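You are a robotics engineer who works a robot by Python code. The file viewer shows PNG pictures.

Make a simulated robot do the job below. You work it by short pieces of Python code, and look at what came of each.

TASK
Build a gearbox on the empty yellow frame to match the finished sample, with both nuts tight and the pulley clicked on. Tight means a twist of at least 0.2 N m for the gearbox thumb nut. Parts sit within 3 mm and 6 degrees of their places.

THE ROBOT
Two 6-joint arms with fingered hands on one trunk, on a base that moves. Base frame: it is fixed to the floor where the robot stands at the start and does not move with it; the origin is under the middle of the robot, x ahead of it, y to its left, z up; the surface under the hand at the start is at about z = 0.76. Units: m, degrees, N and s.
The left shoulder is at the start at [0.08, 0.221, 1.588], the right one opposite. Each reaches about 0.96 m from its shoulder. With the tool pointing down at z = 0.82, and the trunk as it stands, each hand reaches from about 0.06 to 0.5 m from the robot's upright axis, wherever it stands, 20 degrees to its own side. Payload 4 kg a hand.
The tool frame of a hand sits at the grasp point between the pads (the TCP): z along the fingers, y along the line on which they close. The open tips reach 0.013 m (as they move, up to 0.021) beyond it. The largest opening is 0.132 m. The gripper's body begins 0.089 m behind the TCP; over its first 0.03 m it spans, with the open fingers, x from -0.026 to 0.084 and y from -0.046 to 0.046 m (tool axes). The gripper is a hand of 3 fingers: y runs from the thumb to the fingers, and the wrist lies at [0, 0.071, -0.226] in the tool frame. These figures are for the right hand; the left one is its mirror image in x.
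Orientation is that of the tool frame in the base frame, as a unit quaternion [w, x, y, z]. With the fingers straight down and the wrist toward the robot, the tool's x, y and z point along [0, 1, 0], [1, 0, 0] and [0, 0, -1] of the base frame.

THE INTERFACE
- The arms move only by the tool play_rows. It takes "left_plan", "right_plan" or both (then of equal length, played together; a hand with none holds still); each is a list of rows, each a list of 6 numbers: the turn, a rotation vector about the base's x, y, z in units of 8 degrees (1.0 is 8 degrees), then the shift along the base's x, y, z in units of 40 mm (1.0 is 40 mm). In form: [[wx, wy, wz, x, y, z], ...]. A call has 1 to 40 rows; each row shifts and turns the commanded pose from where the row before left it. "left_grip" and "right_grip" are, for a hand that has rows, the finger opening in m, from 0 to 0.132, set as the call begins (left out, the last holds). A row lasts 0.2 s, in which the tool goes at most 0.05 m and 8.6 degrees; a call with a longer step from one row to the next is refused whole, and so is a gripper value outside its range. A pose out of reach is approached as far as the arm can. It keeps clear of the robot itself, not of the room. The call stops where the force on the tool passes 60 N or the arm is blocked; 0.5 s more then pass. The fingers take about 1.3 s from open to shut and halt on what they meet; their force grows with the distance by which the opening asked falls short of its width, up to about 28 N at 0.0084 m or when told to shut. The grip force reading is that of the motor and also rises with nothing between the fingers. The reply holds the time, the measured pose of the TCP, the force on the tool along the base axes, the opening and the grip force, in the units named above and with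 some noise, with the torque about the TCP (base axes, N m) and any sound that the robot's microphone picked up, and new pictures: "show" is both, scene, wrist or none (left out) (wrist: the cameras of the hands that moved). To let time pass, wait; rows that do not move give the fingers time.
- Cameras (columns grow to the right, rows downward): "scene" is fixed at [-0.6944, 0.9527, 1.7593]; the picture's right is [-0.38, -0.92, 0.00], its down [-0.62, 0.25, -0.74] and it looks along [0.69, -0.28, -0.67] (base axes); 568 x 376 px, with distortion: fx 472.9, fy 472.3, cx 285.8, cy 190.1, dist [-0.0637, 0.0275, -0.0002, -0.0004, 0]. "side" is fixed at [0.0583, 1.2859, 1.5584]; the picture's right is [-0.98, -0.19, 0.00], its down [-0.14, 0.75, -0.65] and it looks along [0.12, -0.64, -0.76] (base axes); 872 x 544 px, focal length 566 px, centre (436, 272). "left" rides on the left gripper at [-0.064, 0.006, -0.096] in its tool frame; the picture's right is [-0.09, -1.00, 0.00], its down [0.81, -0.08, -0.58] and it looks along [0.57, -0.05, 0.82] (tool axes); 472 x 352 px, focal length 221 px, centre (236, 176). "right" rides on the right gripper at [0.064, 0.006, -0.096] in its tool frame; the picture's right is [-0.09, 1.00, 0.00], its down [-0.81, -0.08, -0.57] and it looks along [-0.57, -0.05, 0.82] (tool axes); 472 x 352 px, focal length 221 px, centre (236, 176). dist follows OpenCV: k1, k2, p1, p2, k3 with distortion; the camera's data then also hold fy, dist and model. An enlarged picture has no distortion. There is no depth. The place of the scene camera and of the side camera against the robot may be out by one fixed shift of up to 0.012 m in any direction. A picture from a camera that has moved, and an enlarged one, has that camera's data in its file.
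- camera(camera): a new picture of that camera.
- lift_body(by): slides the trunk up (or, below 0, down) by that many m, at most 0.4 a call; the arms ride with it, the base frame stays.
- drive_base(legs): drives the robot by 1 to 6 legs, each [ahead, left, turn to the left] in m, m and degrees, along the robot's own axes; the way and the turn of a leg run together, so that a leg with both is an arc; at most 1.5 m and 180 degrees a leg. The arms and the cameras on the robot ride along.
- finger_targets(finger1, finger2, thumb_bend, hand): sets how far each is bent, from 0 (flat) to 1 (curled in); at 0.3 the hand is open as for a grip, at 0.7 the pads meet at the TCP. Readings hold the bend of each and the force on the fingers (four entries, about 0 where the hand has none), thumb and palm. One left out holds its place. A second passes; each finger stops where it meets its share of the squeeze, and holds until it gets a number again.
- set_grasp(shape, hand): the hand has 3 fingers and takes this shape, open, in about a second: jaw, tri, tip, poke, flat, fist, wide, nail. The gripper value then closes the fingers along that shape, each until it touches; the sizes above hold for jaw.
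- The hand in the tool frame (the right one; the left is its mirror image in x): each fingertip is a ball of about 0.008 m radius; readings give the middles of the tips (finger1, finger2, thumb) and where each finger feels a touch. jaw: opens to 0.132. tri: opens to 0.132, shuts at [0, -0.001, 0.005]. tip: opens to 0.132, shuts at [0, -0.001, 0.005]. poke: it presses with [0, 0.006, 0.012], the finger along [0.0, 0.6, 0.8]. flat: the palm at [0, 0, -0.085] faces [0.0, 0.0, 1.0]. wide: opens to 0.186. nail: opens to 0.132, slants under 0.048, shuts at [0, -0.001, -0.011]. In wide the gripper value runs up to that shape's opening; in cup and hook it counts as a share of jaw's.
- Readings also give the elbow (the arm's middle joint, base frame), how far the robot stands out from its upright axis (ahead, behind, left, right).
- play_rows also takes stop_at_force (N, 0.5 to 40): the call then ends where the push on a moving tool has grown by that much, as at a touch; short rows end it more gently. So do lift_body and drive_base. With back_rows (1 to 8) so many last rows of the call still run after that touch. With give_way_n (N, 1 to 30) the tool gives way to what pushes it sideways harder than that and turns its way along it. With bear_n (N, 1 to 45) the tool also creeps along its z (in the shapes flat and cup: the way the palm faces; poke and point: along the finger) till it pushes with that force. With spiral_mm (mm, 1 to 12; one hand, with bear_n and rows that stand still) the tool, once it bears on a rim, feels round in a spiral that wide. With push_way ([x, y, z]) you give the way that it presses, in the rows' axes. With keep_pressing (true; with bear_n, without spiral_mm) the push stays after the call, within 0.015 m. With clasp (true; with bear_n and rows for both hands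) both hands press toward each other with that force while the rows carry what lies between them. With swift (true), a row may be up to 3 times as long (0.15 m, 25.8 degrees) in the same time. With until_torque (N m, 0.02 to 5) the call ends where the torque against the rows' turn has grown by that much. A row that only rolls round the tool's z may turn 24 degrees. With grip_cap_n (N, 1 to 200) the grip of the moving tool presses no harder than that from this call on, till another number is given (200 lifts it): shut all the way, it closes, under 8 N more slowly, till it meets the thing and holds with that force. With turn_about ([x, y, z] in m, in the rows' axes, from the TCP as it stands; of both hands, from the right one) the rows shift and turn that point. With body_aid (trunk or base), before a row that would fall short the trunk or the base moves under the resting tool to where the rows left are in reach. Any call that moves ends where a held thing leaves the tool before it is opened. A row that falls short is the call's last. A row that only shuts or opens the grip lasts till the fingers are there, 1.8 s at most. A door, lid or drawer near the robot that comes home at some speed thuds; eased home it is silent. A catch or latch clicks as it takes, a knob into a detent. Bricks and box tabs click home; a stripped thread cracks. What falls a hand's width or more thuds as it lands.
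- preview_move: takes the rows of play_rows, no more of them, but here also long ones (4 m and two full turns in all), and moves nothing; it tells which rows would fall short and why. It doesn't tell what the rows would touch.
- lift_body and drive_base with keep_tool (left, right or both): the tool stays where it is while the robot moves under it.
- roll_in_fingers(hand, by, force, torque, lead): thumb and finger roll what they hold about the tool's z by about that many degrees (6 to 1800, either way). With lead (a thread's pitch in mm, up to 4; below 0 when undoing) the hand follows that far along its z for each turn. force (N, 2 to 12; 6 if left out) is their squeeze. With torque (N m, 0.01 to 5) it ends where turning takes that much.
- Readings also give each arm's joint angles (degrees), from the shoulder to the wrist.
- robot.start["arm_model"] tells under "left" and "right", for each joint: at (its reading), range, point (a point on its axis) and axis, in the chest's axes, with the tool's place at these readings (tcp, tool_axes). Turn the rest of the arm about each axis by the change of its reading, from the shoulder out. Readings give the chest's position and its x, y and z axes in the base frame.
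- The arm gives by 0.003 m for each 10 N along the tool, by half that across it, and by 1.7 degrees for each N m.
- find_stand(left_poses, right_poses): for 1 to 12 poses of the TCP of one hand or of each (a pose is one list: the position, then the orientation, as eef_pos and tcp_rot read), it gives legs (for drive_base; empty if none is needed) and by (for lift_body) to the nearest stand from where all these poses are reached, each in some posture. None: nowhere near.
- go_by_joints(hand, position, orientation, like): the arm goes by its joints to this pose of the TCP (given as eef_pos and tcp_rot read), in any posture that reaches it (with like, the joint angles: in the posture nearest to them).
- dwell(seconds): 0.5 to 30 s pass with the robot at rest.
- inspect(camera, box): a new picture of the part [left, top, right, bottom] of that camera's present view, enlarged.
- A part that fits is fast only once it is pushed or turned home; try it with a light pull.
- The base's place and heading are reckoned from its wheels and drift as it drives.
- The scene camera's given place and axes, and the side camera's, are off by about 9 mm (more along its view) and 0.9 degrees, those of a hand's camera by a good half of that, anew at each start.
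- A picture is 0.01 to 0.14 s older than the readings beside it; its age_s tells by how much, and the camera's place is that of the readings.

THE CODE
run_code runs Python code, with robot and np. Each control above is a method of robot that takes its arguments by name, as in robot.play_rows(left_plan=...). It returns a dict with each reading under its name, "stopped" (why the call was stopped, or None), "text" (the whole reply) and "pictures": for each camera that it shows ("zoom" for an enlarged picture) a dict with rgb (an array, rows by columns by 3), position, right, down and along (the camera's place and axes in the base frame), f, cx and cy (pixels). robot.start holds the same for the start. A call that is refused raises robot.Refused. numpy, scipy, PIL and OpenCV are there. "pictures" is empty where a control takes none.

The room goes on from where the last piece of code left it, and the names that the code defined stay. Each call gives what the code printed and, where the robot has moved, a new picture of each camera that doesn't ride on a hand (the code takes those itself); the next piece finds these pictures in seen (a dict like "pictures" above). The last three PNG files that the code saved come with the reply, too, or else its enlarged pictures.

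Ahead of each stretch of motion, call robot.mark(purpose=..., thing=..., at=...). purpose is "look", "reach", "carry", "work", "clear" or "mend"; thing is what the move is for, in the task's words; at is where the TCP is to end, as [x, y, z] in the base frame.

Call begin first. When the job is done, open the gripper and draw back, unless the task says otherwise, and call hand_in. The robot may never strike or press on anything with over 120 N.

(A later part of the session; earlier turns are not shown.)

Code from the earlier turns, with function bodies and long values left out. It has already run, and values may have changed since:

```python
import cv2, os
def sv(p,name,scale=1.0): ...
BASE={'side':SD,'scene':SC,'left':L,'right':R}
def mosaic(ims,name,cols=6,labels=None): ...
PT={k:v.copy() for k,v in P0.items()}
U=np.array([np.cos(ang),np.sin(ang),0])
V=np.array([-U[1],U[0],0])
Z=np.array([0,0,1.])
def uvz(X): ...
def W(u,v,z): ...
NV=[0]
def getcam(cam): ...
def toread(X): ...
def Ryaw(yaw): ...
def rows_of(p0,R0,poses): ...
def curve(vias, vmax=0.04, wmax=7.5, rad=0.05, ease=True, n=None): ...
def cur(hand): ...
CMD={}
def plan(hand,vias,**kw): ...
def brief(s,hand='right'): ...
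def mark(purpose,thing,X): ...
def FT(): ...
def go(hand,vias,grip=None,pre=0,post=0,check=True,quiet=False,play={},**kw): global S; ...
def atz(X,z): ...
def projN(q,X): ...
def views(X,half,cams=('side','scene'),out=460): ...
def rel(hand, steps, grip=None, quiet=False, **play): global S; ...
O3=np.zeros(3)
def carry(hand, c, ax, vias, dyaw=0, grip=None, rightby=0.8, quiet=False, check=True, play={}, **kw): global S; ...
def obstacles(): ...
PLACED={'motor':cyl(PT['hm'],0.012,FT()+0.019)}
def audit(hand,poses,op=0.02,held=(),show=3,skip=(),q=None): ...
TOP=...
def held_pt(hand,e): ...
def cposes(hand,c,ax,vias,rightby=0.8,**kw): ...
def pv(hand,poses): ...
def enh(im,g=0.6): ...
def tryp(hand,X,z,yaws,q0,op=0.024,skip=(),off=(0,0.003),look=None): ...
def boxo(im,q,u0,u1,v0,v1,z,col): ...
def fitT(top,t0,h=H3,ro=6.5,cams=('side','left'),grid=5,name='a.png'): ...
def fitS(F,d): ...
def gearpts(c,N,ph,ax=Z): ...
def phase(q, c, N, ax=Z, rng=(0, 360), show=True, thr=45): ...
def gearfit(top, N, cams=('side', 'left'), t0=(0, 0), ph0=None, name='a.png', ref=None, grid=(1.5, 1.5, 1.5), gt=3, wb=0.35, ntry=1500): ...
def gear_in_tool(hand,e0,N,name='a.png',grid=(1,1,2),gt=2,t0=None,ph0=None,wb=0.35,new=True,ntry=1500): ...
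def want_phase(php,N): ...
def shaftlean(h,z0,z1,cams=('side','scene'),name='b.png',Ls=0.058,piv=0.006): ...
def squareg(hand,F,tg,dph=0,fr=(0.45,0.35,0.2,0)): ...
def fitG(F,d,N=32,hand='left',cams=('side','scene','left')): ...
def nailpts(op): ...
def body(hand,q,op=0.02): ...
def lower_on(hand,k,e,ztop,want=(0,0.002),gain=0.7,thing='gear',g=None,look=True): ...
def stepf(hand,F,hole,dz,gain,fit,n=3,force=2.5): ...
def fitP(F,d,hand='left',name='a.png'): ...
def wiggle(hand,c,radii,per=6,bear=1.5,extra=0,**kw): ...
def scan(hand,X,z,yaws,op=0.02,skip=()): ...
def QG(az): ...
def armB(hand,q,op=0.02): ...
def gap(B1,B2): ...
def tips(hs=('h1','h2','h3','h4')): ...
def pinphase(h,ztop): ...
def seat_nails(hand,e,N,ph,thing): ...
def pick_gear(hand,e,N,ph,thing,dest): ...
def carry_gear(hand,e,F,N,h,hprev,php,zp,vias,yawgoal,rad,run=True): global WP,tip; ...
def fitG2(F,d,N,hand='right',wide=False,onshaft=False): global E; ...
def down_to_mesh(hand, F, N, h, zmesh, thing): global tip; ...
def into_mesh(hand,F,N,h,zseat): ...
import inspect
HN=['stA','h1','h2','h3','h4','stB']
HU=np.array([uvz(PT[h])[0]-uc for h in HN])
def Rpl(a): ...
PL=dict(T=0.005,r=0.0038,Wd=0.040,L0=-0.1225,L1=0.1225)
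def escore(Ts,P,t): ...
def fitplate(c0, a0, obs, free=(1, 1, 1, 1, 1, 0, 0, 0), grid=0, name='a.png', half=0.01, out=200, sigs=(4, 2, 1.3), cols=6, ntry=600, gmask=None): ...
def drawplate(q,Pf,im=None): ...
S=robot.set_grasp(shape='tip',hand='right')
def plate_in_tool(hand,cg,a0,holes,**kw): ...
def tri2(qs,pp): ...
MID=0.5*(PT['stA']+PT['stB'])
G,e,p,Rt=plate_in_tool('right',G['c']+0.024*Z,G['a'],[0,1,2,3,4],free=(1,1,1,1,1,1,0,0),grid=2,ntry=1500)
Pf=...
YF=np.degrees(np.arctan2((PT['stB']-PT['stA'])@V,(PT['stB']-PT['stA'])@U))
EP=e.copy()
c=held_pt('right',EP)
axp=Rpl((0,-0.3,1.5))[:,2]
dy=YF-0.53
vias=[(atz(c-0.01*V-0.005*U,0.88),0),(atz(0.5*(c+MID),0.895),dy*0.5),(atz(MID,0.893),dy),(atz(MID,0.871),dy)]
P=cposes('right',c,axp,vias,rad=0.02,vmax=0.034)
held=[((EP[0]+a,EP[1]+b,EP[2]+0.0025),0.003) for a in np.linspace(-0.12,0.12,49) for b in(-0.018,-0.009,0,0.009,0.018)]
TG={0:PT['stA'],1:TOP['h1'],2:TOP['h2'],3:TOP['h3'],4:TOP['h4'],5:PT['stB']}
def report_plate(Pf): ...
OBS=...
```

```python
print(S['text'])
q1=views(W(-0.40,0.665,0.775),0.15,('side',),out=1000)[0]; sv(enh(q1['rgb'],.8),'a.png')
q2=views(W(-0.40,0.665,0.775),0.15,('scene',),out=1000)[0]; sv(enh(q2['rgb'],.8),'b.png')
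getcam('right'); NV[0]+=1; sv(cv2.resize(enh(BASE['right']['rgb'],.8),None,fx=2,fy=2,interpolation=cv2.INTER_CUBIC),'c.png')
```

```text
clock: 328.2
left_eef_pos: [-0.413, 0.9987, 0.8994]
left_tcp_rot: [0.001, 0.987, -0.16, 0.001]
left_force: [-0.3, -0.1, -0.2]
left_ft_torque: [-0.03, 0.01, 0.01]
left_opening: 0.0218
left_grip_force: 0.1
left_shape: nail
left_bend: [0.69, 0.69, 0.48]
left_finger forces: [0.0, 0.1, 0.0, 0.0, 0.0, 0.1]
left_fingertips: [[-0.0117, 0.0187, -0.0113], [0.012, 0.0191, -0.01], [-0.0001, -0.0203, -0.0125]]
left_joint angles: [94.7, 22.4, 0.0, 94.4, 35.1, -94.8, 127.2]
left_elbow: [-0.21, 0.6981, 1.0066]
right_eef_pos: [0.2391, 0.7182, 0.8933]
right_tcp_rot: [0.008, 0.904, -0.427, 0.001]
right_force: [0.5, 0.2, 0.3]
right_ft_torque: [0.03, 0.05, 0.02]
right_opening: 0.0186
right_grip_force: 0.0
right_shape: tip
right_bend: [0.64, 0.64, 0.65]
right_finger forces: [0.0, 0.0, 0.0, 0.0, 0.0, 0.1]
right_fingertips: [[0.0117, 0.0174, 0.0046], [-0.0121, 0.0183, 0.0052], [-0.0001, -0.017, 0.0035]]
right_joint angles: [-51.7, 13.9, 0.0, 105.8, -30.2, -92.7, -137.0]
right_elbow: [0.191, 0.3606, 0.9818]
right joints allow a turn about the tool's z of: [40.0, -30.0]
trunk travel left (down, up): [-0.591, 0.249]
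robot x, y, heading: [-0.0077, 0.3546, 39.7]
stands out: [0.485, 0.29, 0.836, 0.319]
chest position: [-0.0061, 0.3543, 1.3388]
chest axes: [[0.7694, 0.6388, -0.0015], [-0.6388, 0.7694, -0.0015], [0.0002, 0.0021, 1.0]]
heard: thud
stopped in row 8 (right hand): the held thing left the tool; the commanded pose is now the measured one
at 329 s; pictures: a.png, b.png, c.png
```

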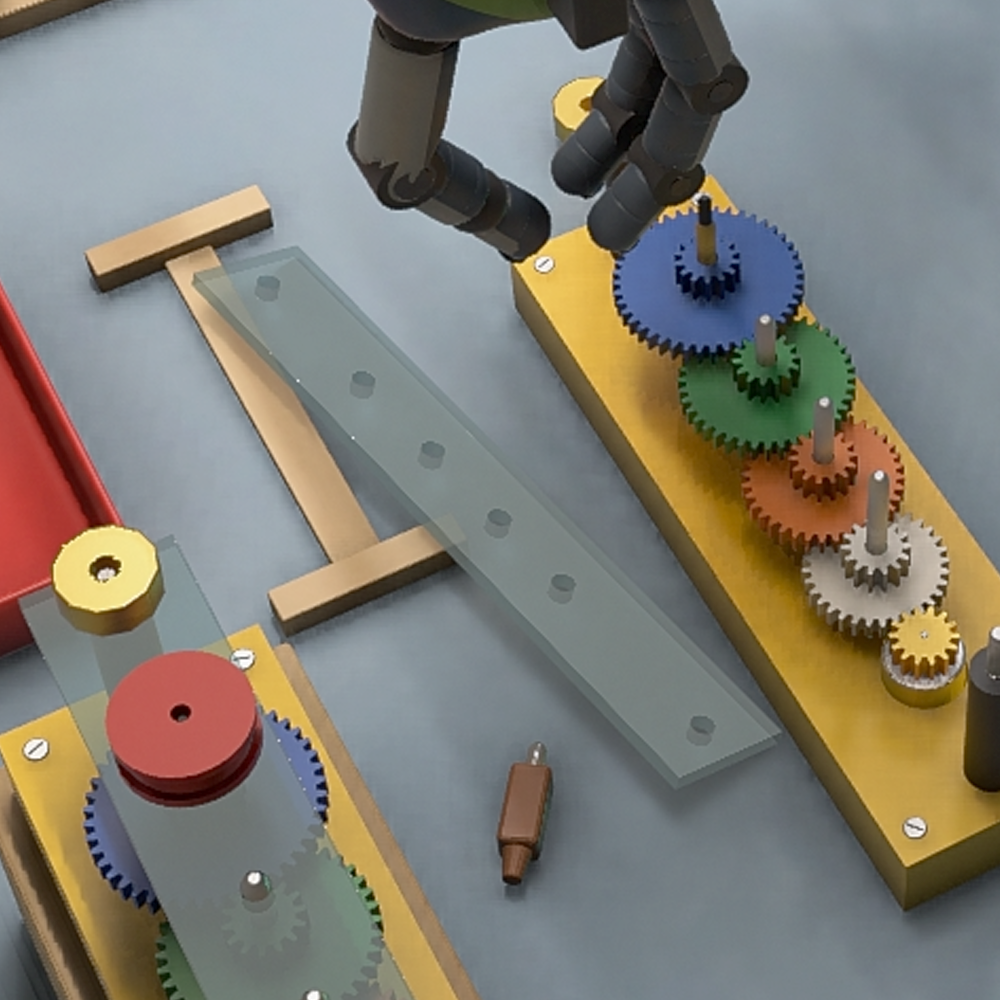

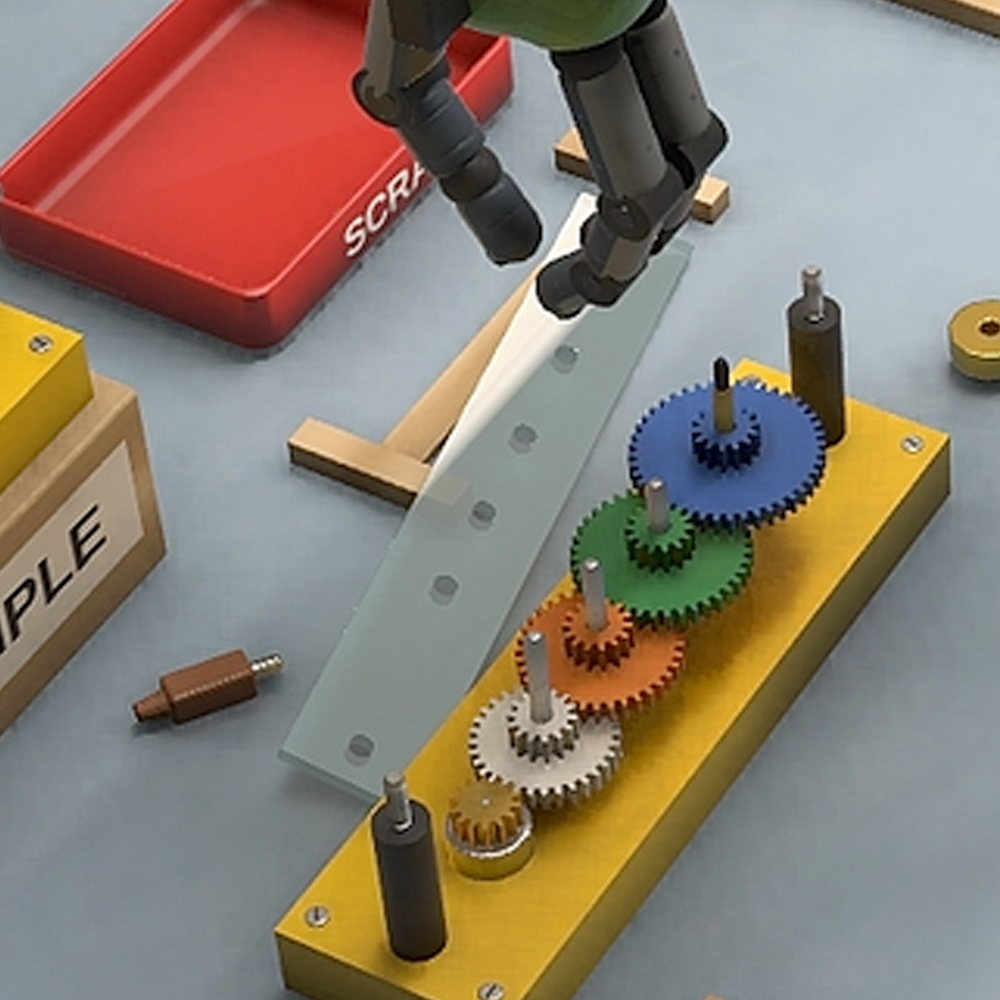

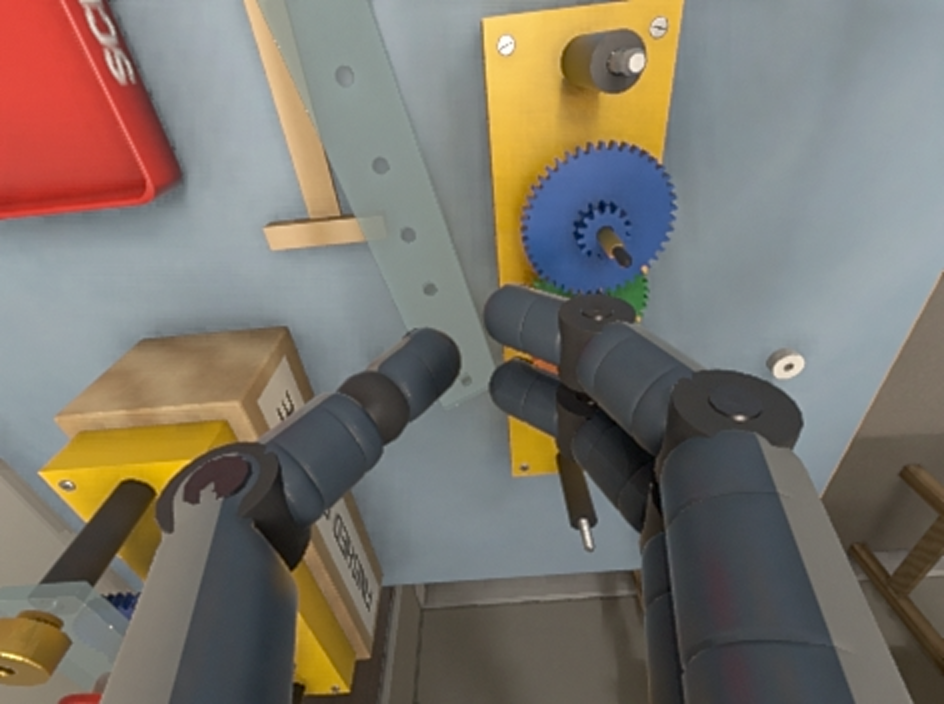

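```python
qs=[q1,q2]
Xs=[tri2(qs,pp) for pp in([(701,727),(359,744)],[(562,582),(444,584)],[(497,519),(481,511)],[(432,451),(523,433)],[(362,380),(565,354)])]
for X in Xs: print((uvz(X)*1000).round(1))
d_=Xs[4]-Xs[0]; yw=np.degrees(np.arctan2(d_@V,d_@U)); cg=Xs[0]-d_/np.linalg.norm(d_)*HU[0]; print(yw,uvz(cg))
Pf=fitplate(cg,(yw,0,17),[('side',i) for i in range(6)]+[('scene',i) for i in range(5)],free=(1,1,1,1,1,1,0,0),grid=1.5,name='c.png')
ims=[drawplate(views(Pf['c']+du*Pf['R'][:,0],0.04,(cam,),out=400)[0],Pf) for cam in('side','scene') for du in(-0.1,0,0.1)]
mosaic(ims,'a.png',3)
tips()
```

```text
[-499.1  648.5  773.7]
[-435.5  661.5  773.9]
[-405.2  668.5  773.6]
[-372.2  675.   773.8]
[-336.4  682.6  773.4]
11.835024503781934 [-0.3924  0.6708  0.7735]
plate [-392.23  670.19  773.68] yaw/pitch/roll [11.89 -0.03 20.93] T,r [5.   3.72] scores [0.83 0.83 0.8  0.78 0.78 0.68 0.7  0.75 0.74 0.68 0.57]
h1 [ 0.3  -1.16 57.96] 0.42
h2 [-1.2  -0.55 58.  ] 0.39
h3 [-0.34 -0.27 57.8 ] 0.39
h4 [ 0.26 -0.44 74.1 ] 0.49
at 329 s; pictures: c.png, a.png, b.png
```

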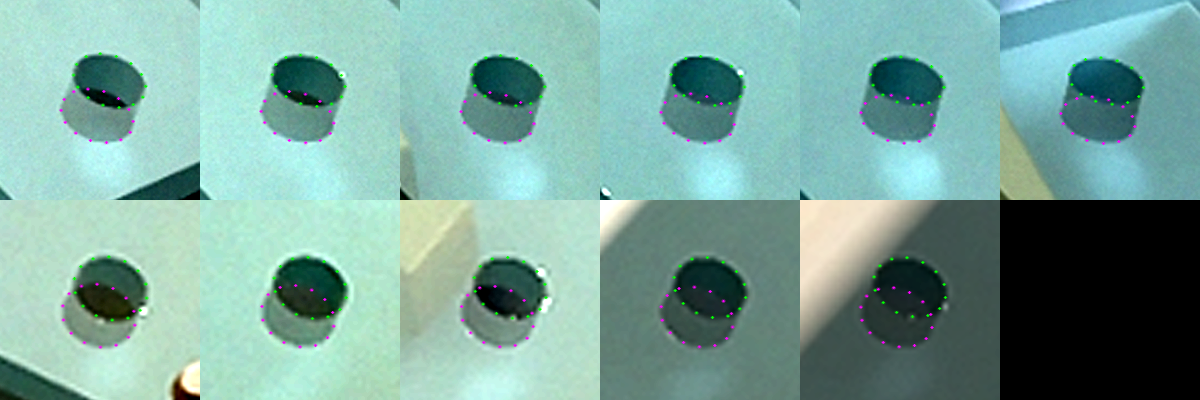

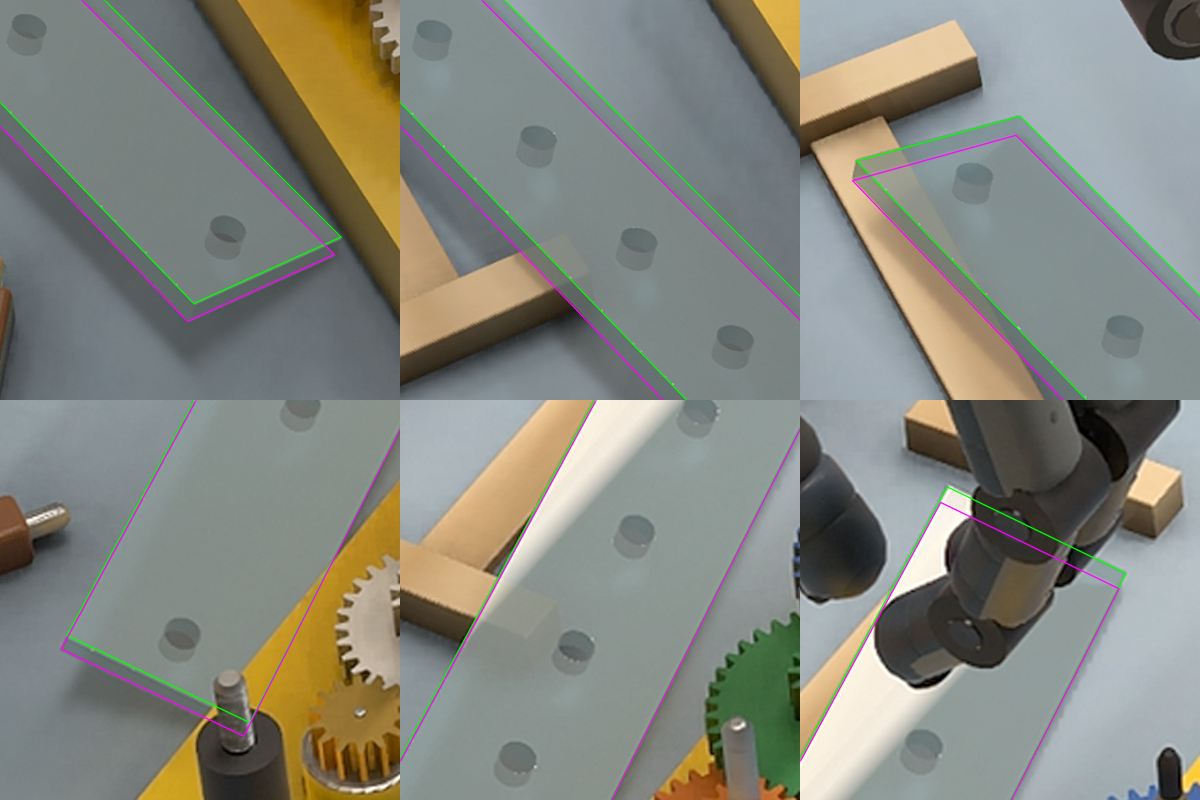

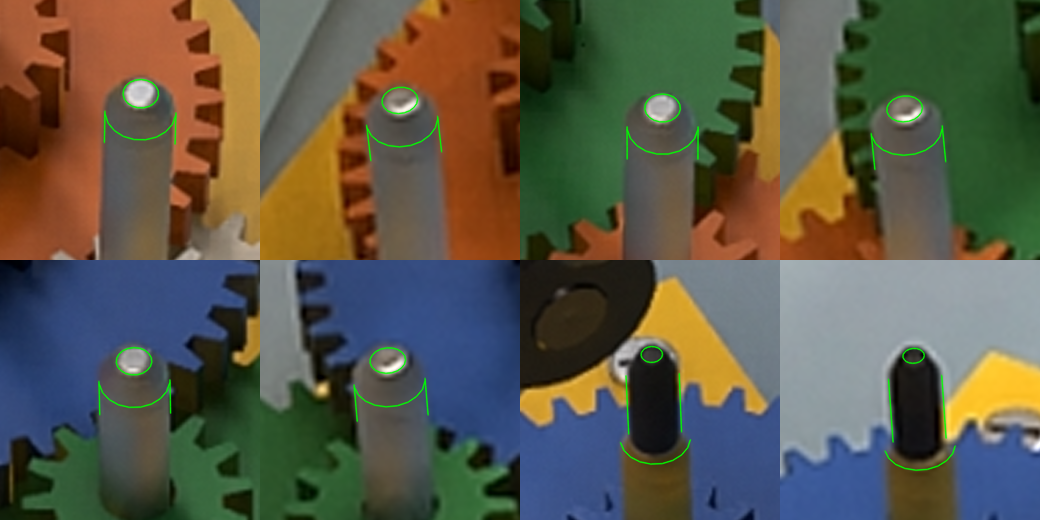

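```python
for n,pp in(('+v+u',[(268,594),(312,418)]),('+v-u',[(284,614),(289,440)]),('-v+u',[(452,514),(470,483)]),('-v-u',[(466,533),(450,507)]),('far -v-u',[(270,203),(712,199)]),('far -v+u',[(257,185),(729,182)])):
    print(n,(uvz(tri2(qs,pp))*1000).round(1))
RC=W(-0.3235,0.7091,0); RR=Rpl((0.25,0,0))
def box3(im,q,c,Rm,lo,hi,col):
    for z in(lo[2],hi[2]):
        X=c+np.array([[a,b,z] for a,b in((lo[0],lo[1]),(hi[0],lo[1]),(hi[0],hi[1]),(lo[0],hi[1]))])@Rm.T
        cv2.polylines(im,[((projN(q,X)-.5)*16).astype(np.int32)],True,col,1,cv2.LINE_AA,4)
ims=[]
for cam,du in(('side',-0.07),('side',0.07),('scene',-0.07)):
    q=views(W(-0.3235+du,0.709,0.768),0.045,(cam,),out=480)[0]; im=enh(q['rgb'],.8)
    for s_ in(-1,1): box3(im,q,RC,RR,(s_*0.073-0.006,-0.032,0.7616),(s_*0.073+0.006,0.032,0.7716),(0,255,0))
    box3(im,q,RC,RR,(-0.067,-0.008,0.7616),(0.067,0.008,0.7656),(255,0,255)); ims.append(im)
sv(np.hstack(ims),'a.png')
a0=robot.start['pictures']['side']['rgb']; a1=robot.camera(camera='side')['pictures']['side']['rgb']
cr=lambda a:cv2.resize(a[235:390,295:440],None,fx=4,fy=4,interpolation=cv2.INTER_CUBIC)
sv(np.hstack([cr(a0),cr(a1)]),'b.png')
```

```text
+v+u [-394.1  738.3  769.7]
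+v-u [-406.1  737.5  772.5]
-v+u [-395.5  679.   771.6]
-v-u [-405.8  678.7  772.3]
far -v-u [-253.7  679.3  773.2]
far -v+u [-242.8  679.6  771.6]
at 329 s; pictures: a.png, b.png
```

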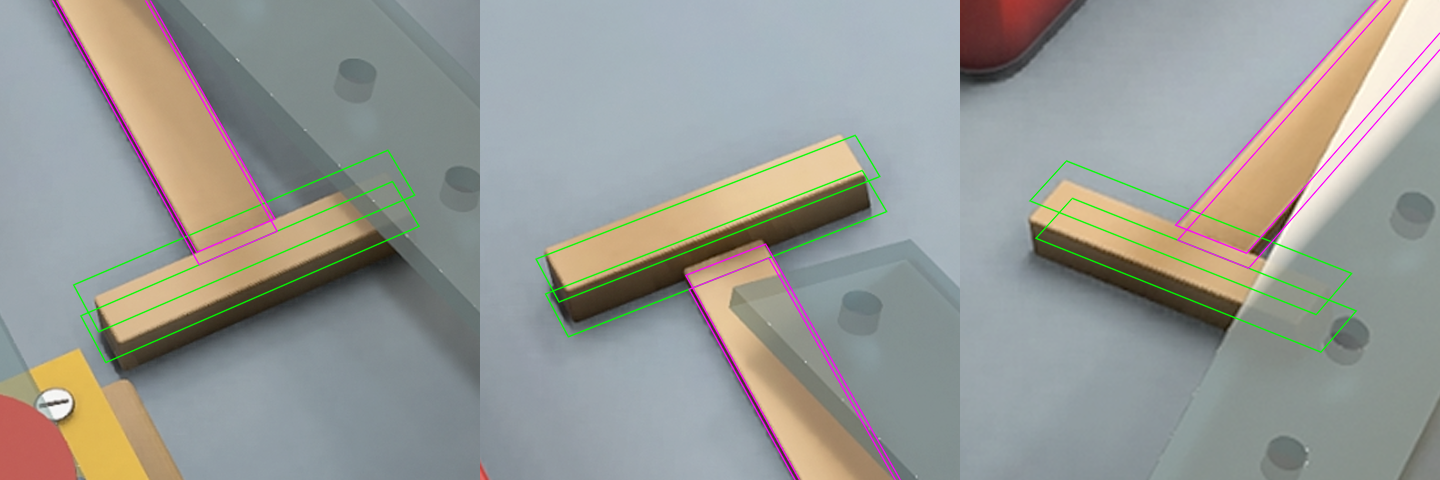

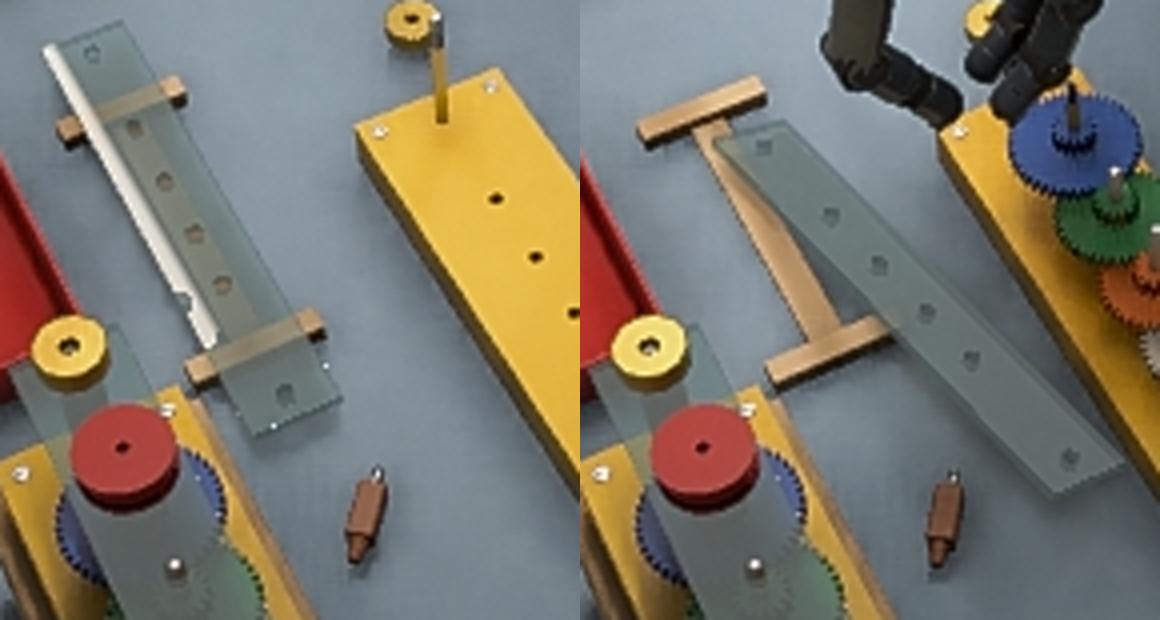

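```python
qp=views(W(-0.495,0.70,0.768),0.035,out=500); sv(np.hstack([enh(q['rgb'],.8) for q in qp]),'a.png')
for n,pp in(('pin',[(539,748),(279,660)]),('tail',[(513,876),(138,712)]),('body',[(526,800),(208,678)])): print(n,(uvz(tri2(qs,pp))*1000).round(1))
print({k:(uvz(PT[k])*1000).round(1) for k in('fc1','fc2','fc3','fc4')}); print(obstacles()['frame'])
for i,h in enumerate(HN): print(h,(uvz(Pf['c']+Pf['R']@np.array([HU[i],0,0]))*1000).round(1))
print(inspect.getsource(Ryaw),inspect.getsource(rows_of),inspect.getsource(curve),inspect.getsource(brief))
```

```text
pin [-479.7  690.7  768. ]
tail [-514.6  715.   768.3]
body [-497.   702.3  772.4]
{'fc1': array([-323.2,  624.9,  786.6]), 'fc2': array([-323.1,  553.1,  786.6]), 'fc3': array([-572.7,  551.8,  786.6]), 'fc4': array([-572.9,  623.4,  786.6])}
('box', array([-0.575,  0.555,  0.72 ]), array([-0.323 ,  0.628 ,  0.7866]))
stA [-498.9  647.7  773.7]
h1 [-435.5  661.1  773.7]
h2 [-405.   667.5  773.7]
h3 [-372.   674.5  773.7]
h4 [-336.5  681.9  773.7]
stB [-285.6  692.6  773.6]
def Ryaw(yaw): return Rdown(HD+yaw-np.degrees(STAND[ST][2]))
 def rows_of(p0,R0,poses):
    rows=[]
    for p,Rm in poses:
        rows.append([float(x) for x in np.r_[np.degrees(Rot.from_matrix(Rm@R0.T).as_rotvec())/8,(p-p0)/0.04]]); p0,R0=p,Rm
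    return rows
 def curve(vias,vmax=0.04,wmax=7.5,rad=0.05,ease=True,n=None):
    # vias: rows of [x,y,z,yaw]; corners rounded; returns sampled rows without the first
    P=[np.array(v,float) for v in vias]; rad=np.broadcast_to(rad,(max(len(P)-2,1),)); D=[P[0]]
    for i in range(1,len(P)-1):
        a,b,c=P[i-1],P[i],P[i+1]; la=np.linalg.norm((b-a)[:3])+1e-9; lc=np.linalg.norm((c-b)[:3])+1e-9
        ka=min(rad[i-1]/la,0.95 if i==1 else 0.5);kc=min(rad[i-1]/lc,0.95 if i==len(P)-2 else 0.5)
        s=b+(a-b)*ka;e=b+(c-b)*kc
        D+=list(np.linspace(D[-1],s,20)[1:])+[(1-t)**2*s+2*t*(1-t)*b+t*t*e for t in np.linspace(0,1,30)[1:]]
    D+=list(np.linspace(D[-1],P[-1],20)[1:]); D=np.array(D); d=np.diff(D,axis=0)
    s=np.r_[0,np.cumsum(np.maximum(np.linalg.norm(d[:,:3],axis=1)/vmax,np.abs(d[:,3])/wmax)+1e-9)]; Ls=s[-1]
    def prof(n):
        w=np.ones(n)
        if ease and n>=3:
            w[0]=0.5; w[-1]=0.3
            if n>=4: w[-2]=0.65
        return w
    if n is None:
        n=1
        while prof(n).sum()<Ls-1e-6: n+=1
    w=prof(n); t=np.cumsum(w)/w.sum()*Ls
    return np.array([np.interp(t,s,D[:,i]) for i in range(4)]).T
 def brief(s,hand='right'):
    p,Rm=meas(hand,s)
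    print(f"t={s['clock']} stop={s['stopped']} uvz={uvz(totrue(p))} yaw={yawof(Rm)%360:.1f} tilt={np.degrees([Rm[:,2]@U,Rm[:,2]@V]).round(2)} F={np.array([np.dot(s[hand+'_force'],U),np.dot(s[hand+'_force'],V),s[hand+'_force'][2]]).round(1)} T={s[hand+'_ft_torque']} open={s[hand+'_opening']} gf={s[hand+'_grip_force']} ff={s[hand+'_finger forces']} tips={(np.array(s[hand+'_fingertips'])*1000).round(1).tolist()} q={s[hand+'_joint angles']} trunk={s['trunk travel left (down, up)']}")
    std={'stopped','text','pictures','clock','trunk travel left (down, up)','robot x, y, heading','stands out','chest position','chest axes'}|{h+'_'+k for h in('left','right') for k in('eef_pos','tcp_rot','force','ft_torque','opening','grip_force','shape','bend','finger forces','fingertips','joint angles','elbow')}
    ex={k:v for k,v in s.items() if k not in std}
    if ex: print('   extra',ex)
at 329 s; pictures: a.png
```

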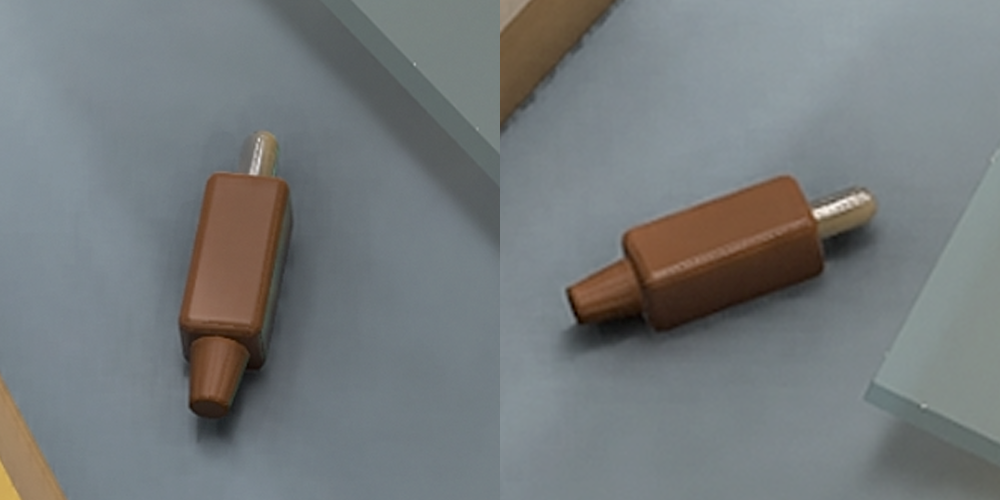

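```python
PLACED['bat1']=('box',np.array([-0.406,0.679,0.72]),np.array([-0.394,0.739,0.7716])); PLACED['bat2']=('box',np.array([-0.2535,0.6795,0.72]),np.array([-0.2415,0.7395,0.7716]))
PLACED['plug']=('cyl',np.array([-0.497,0.703]),0.022,0.773)
CMD['right']=None; yp=180+Pf['a'][0]; al,ac,nn=Pf['R'].T; ach=np.cross(Z,al)
B2=Pf['c']+HU[2]*al+0.0071*nn
T0=B2+0.012*al+0.043*ach+0.005*Z; print(uvz(B2),uvz(T0))
vias=[(W(-0.401,0.70,0.885),186),(atz(T0,0.83),yp),(atz(T0,0.797),yp)]
P=plan('right',vias,rad=0.02,vmax=0.03); print(len(P),pv('right',P)); q_=audit('right',P,0.07,show=1)
audit('right',[(toread(T0),Ryaw(yp)),(toread(W(-0.386,0.734,0.789)),Ryaw(188))],0.07,show=1,q=q_)
```

```text
[-0.4044  0.665   0.7803] [-0.4016  0.7096  0.7853]
7 every row is in reach
0 [-0.399  0.652  0.892] [ -50   15    0  103  -29  -91 -139] dq 2 0.0 (24, 'sh4', 0)  other arm 227
1 [-0.4    0.678  0.888] [ -47   17    0  100  -26  -87 -142] dq 4 0.0 (39, 'sh4', 3)  other arm 251
2 [-0.401  0.7    0.875] [ -45   18    0   96  -24  -82 -145] dq 5 0.0 (43, 'sh4', 4)  other arm 274
3 [-0.401  0.706  0.849] [ -44   17    0   93  -22  -77 -147] dq 5 0.0 (36, 'gb', 4)  other arm 287
4 [-0.402  0.709  0.822] [ -44   17    0   89  -21  -72 -147] dq 5 0.0 (18, 'gb', 4)  other arm 298
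5 [-0.402  0.71   0.805] [ -44   16    0   87  -22  -69 -146] dq 3 0.0 (14, 'gb', 4)  other arm 304
6 [-0.402  0.71   0.797] [ -44   16    0   86  -22  -68 -146] dq 1 0.0 (14, 'gb', 4)  other arm 307
0 [-0.402  0.71   0.785] [ -44   16    0   84  -22  -66 -145] dq 2 0.0 (8, 'bat1', 2)  other arm 310
1 [-0.386  0.734  0.789] [ -41   17    0   82  -23  -67 -144] dq 3 0.0 (6, 'bat1', 1)  other arm 335
at 329 s; pictures: scene, side
```

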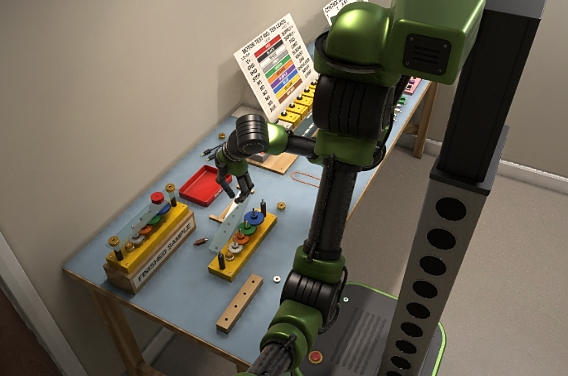

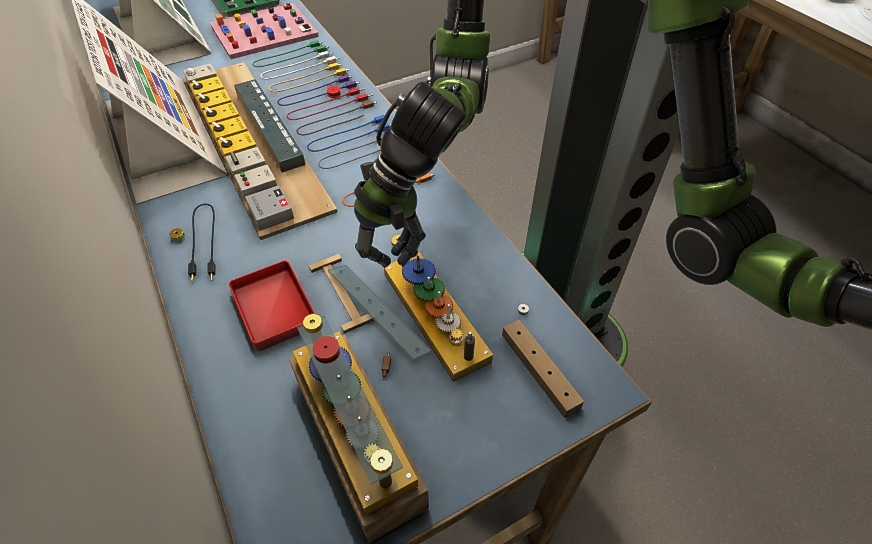

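```python
mark('mend','plate',atz(T0,0.797))
go('right',vias,grip=0.07,rad=0.02,vmax=0.03)
G,e,p,Rt=plate_in_tool('right',Pf['c'],Pf['a'],[0,1,3,4],free=(1,1,1,1,1,0,0,0),grid=2.5,ntry=1200)
sv(cv2.resize(enh(BASE['right']['rgb'],.8),None,fx=2,fy=2,interpolation=cv2.INTER_CUBIC),'b.png')
ptrue=p+Pf['c']-G['c']; f2=ptrue+Rt@np.array(S['right_fingertips'][1]); print('finger2 - goal',(uvz(f2-B2)*1000).round(1))
qf=views(W(-0.40,0.665,0.80),0.04,out=500); sv(np.hstack([enh(q['rgb'],.7) for q in qf]),'c.png')
```

```text
7 rows; off target mm [-1.   1.3  0.9]
t=330.6 stop=None uvz=[-0.4025  0.7109  0.7979] yaw=191.9 tilt=[ 0.16 -0.04] F=[0.8 0.4 0.4] T=[0.04, 0.0, -0.01] open=0.0693 gf=0.0 ff=[0.1, 0.0, 0.0, 0.0, 0.1, 0.1] tips=[[12.1, 43.3, 5.4], [-12.7, 42.9, 5.1], [0.3, -43.1, 4.1]] q=[-44.2, 15.8, 0.0, 86.4, -22.0, -68.4, -145.5] trunk=[-0.591, 0.249]
   extra {"right joints allow a turn about the tool's z of": [90.0, -20.0]}
plate [-392.67  670.06  773.38] yaw/pitch/roll [11.99 -0.12 20.93] T,r [5.   3.72] scores [0.71 0.79 0.88 0.84]
   tool [-403.86  709.78  796.93] plate in tool [ 2.68 41.16 23.59] plate axes in tool (deg) [20.98 -0.28 -0.01]
finger2 - goal [-2.5  0.3 11.8]
at 331 s; pictures: scene, side, a.png, b.png, c.png
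```

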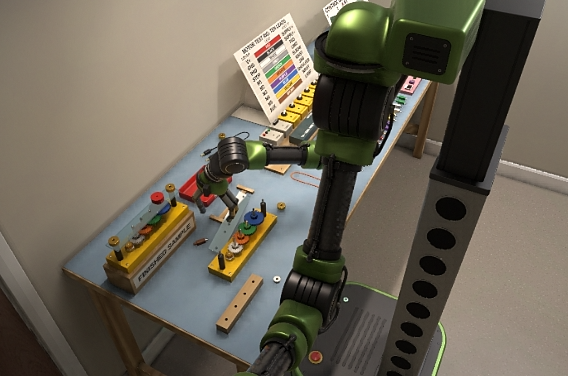

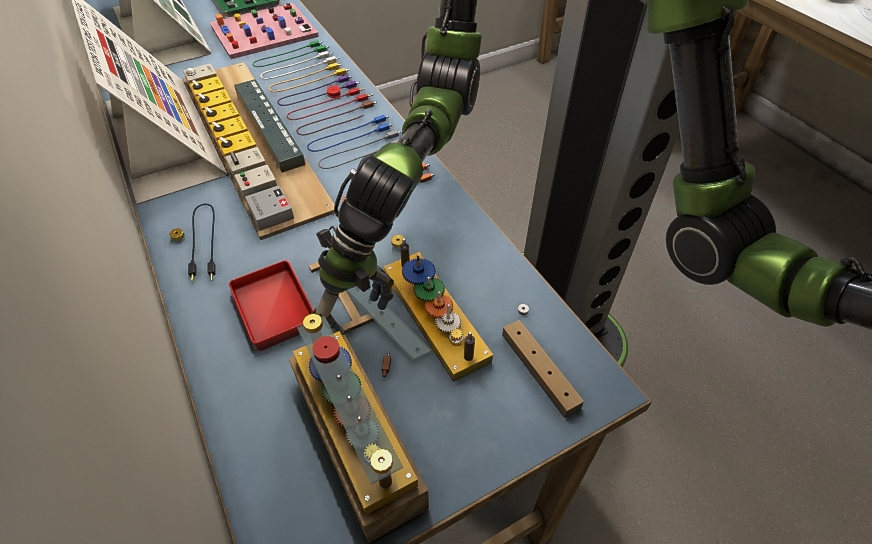

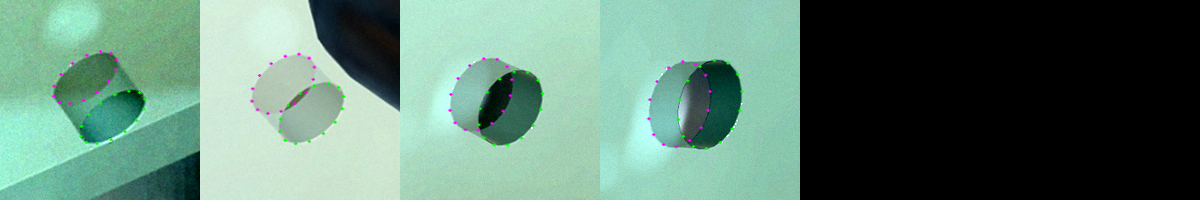

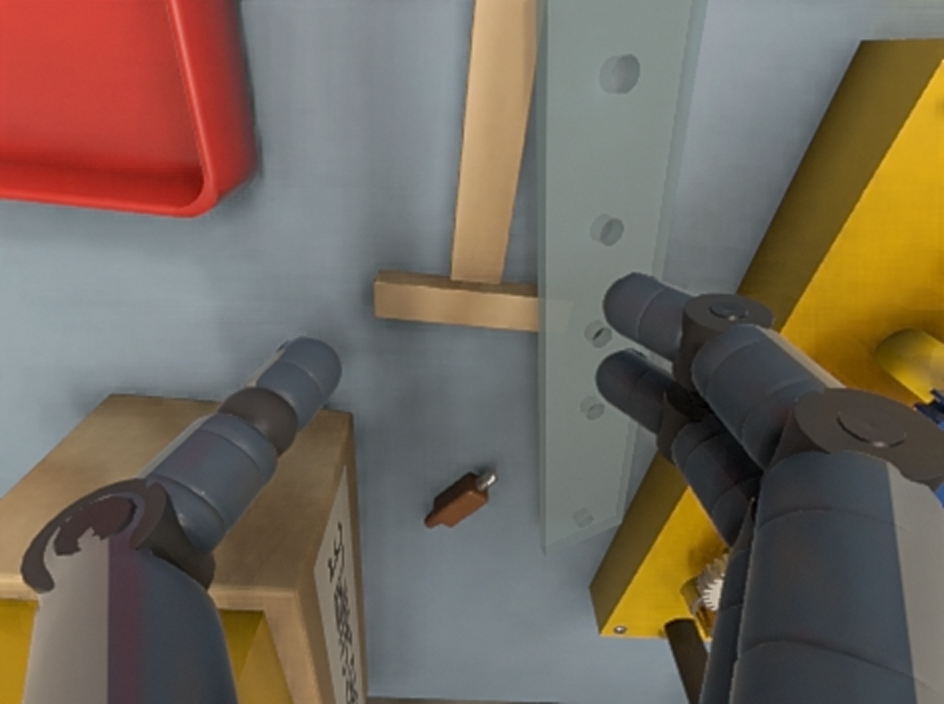

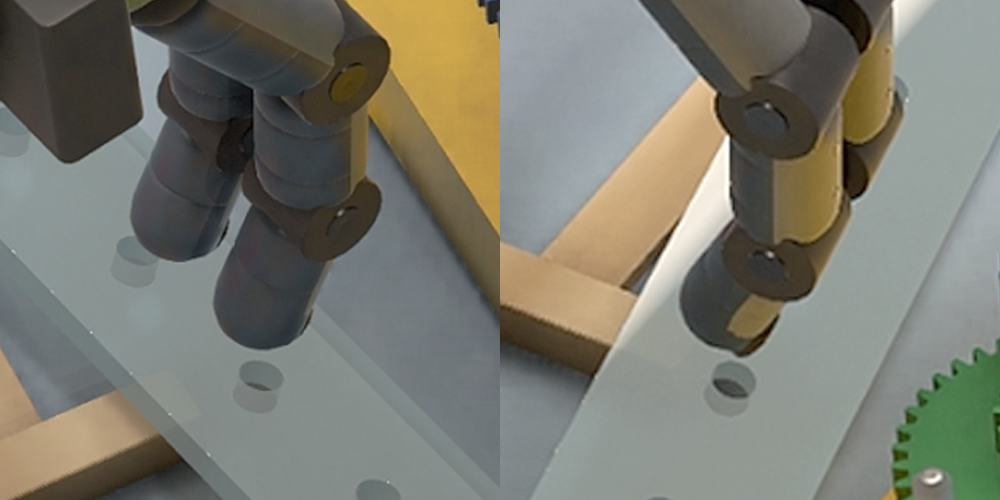

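```python
f2=ptrue+Rt@np.array([-0.012,0.043,0.005]); th=ptrue+Rt@np.array([0,-0.043,0.004])
ims=[];QN={}
for nm,X in(('f2',f2),('th',th)):
    for cam in('side','scene','right'):
        q=views(X,0.018,(cam,),out=400)[0]; QN[nm,cam]=q; im=enh(q['rgb'],.55); c_=projN(q,X); r_=q['f']*0.008/((X-q['position'])@q['along'])
        cv2.circle(im,tuple(((c_-.5)*16).astype(int).tolist()),int(r_*16),(0,255,0),1,cv2.LINE_AA,4); ims.append(im)
mosaic(ims,'a.png',3)
```

```text
at 331 s; pictures: a.png
```

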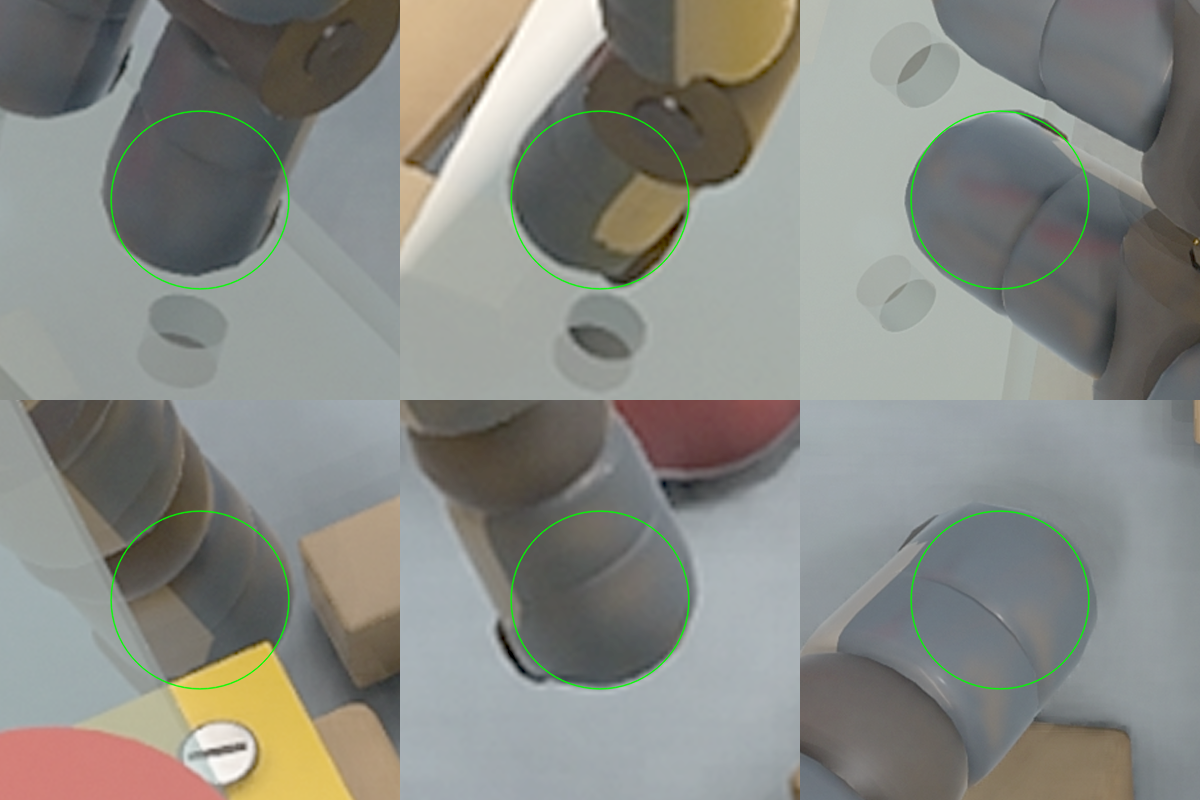

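```python
d=(B2-f2); print(uvz(d)*1000)
mark('mend','plate',cur('right')[:3]+d+0.014*ach)
rel('right',[(d*[0.7,0.7,0.4],O3),(d*[0.3,0.3,0.3],O3),(d*[0,0,0.2],O3)])
rel('right',[(O3,O3)]*4,bear_n=4,push_way=[0,0,-1])
def looks(c,a,obs,**kw):
    return fitplate(c,a,obs,**kw)
Pf=fitplate(Pf['c'],Pf['a'],[('side',0),('side',1),('scene',0),('scene',1),('scene',5),('scene',4)],free=(1,1,1,1,1,1,0,0),grid=1.5,name='c.png')
qf=views(W(-0.40,0.667,0.785),0.03,out=500); sv(np.hstack([enh(q['rgb'],.7) for q in qf]),'a.png')
```

```text
[  1.8258  -0.3343 -11.9171]
t=331.5 stop=None uvz=[-0.4008  0.7088  0.7862] yaw=191.9 tilt=[ 0.16 -0.04] F=[-0.5 -0.4  0.8] T=[-0.01, -0.05, -0.01] open=0.0693 gf=0.1 ff=[0.0, 0.0, 0.0, 0.1, 0.0, 0.0] tips=[[12.1, 43.3, 5.4], [-12.7, 42.9, 5.1], [0.3, -43.1, 4.1]] q=[-44.0, 15.4, 0.0, 85.2, -22.1, -66.9, -145.1] trunk=[-0.591, 0.249]
   extra {"right joints allow a turn about the tool's z of": [90.0, -20.0]}
t=332.6 stop=None uvz=[-0.4012  0.7107  0.7846] yaw=191.9 tilt=[-0.04 -0.16] F=[ 0.5 -0.7  5.7] T=[-0.17, 0.14, 0.06] open=0.0701 gf=0.0 ff=[1.5, 3.6, 0.0, 0.1, 0.1, 0.0] tips=[[12.1, 43.3, 5.4], [-12.7, 42.9, 5.1], [0.3, -43.1, 4.1]] q=[-43.9, 15.4, 0.0, 84.8, -21.9, -66.5, -145.0] trunk=[-0.591, 0.249]
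   extra {'left_mean force': [0.09, 0.03, 0.09], 'right_mean force': [-0.01, 0.04, 2.76], 'right_touch': [[0.011, 0.045, 0.0137], [-0.0098, 0.0439, 0.0141], None], "right joints allow a turn about the tool's z of": [100.0, -20.0]}
plate [-392.18  670.08  773.66] yaw/pitch/roll [11.88  0.05 20.39] T,r [5.   3.72] scores [0.83 0.86 0.69 0.85 0.62 0.08]
at 333 s; pictures: scene, side, c.png, a.png
```

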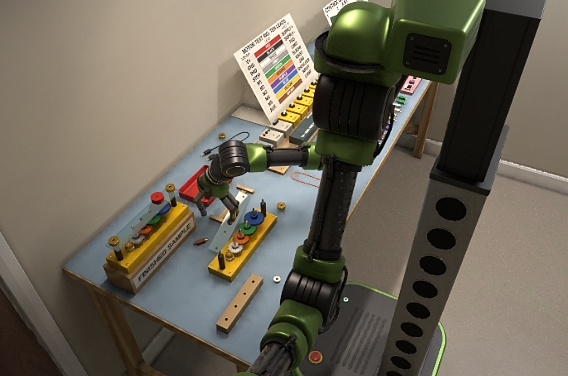

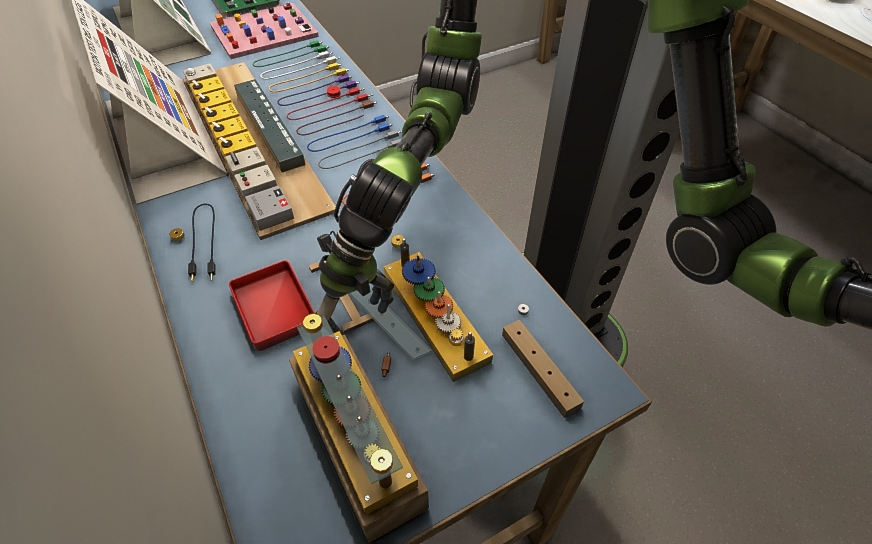

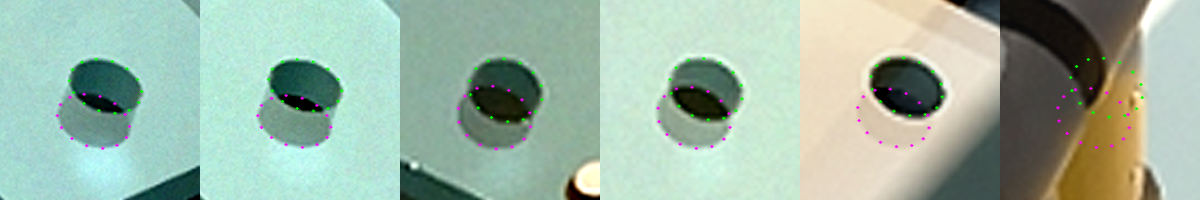

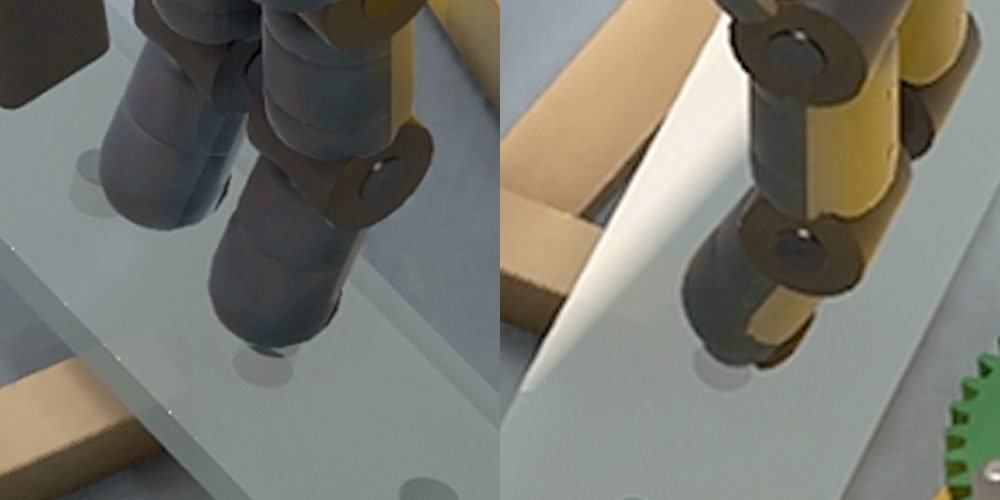

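```python
rel('right',[(0.002*ach+0.0004*Z,O3)]*7+[(O3,O3)],bear_n=4,push_way=[0,0,-1])
getcam('right'); NV[0]+=1
sv(cv2.resize(enh(BASE['right']['rgb'],.8),None,fx=2,fy=2,interpolation=cv2.INTER_CUBIC),'b.png')
qs=views(W(-0.39,0.68,0.775),0.14,out=640); sv(np.hstack([drawplate(q,Pf) for q in qs]),'a.png')
```

```text
t=334.8 stop=None uvz=[-0.4044  0.7233  0.7877] yaw=191.9 tilt=[-0.04 -0.16] F=[-0.1 -1.6  4.8] T=[-0.2, 0.15, 0.0] open=0.0654 gf=0.0 ff=[3.0, 2.3, 0.0, 0.0, 0.1, 0.0] tips=[[12.8, 39.9, 3.1], [-11.5, 36.6, 4.3], [0.3, -43.1, 4.1]] q=[-43.0, 17.3, 0.0, 82.8, -21.4, -66.0, -145.8] trunk=[-0.591, 0.249]
   extra {'right_touch': [[0.0084, 0.0392, 0.014], [-0.0119, 0.0384, 0.0133], None], "right joints allow a turn about the tool's z of": [100.0, -20.0]}
at 335 s; pictures: scene, side, b.png, a.png
```

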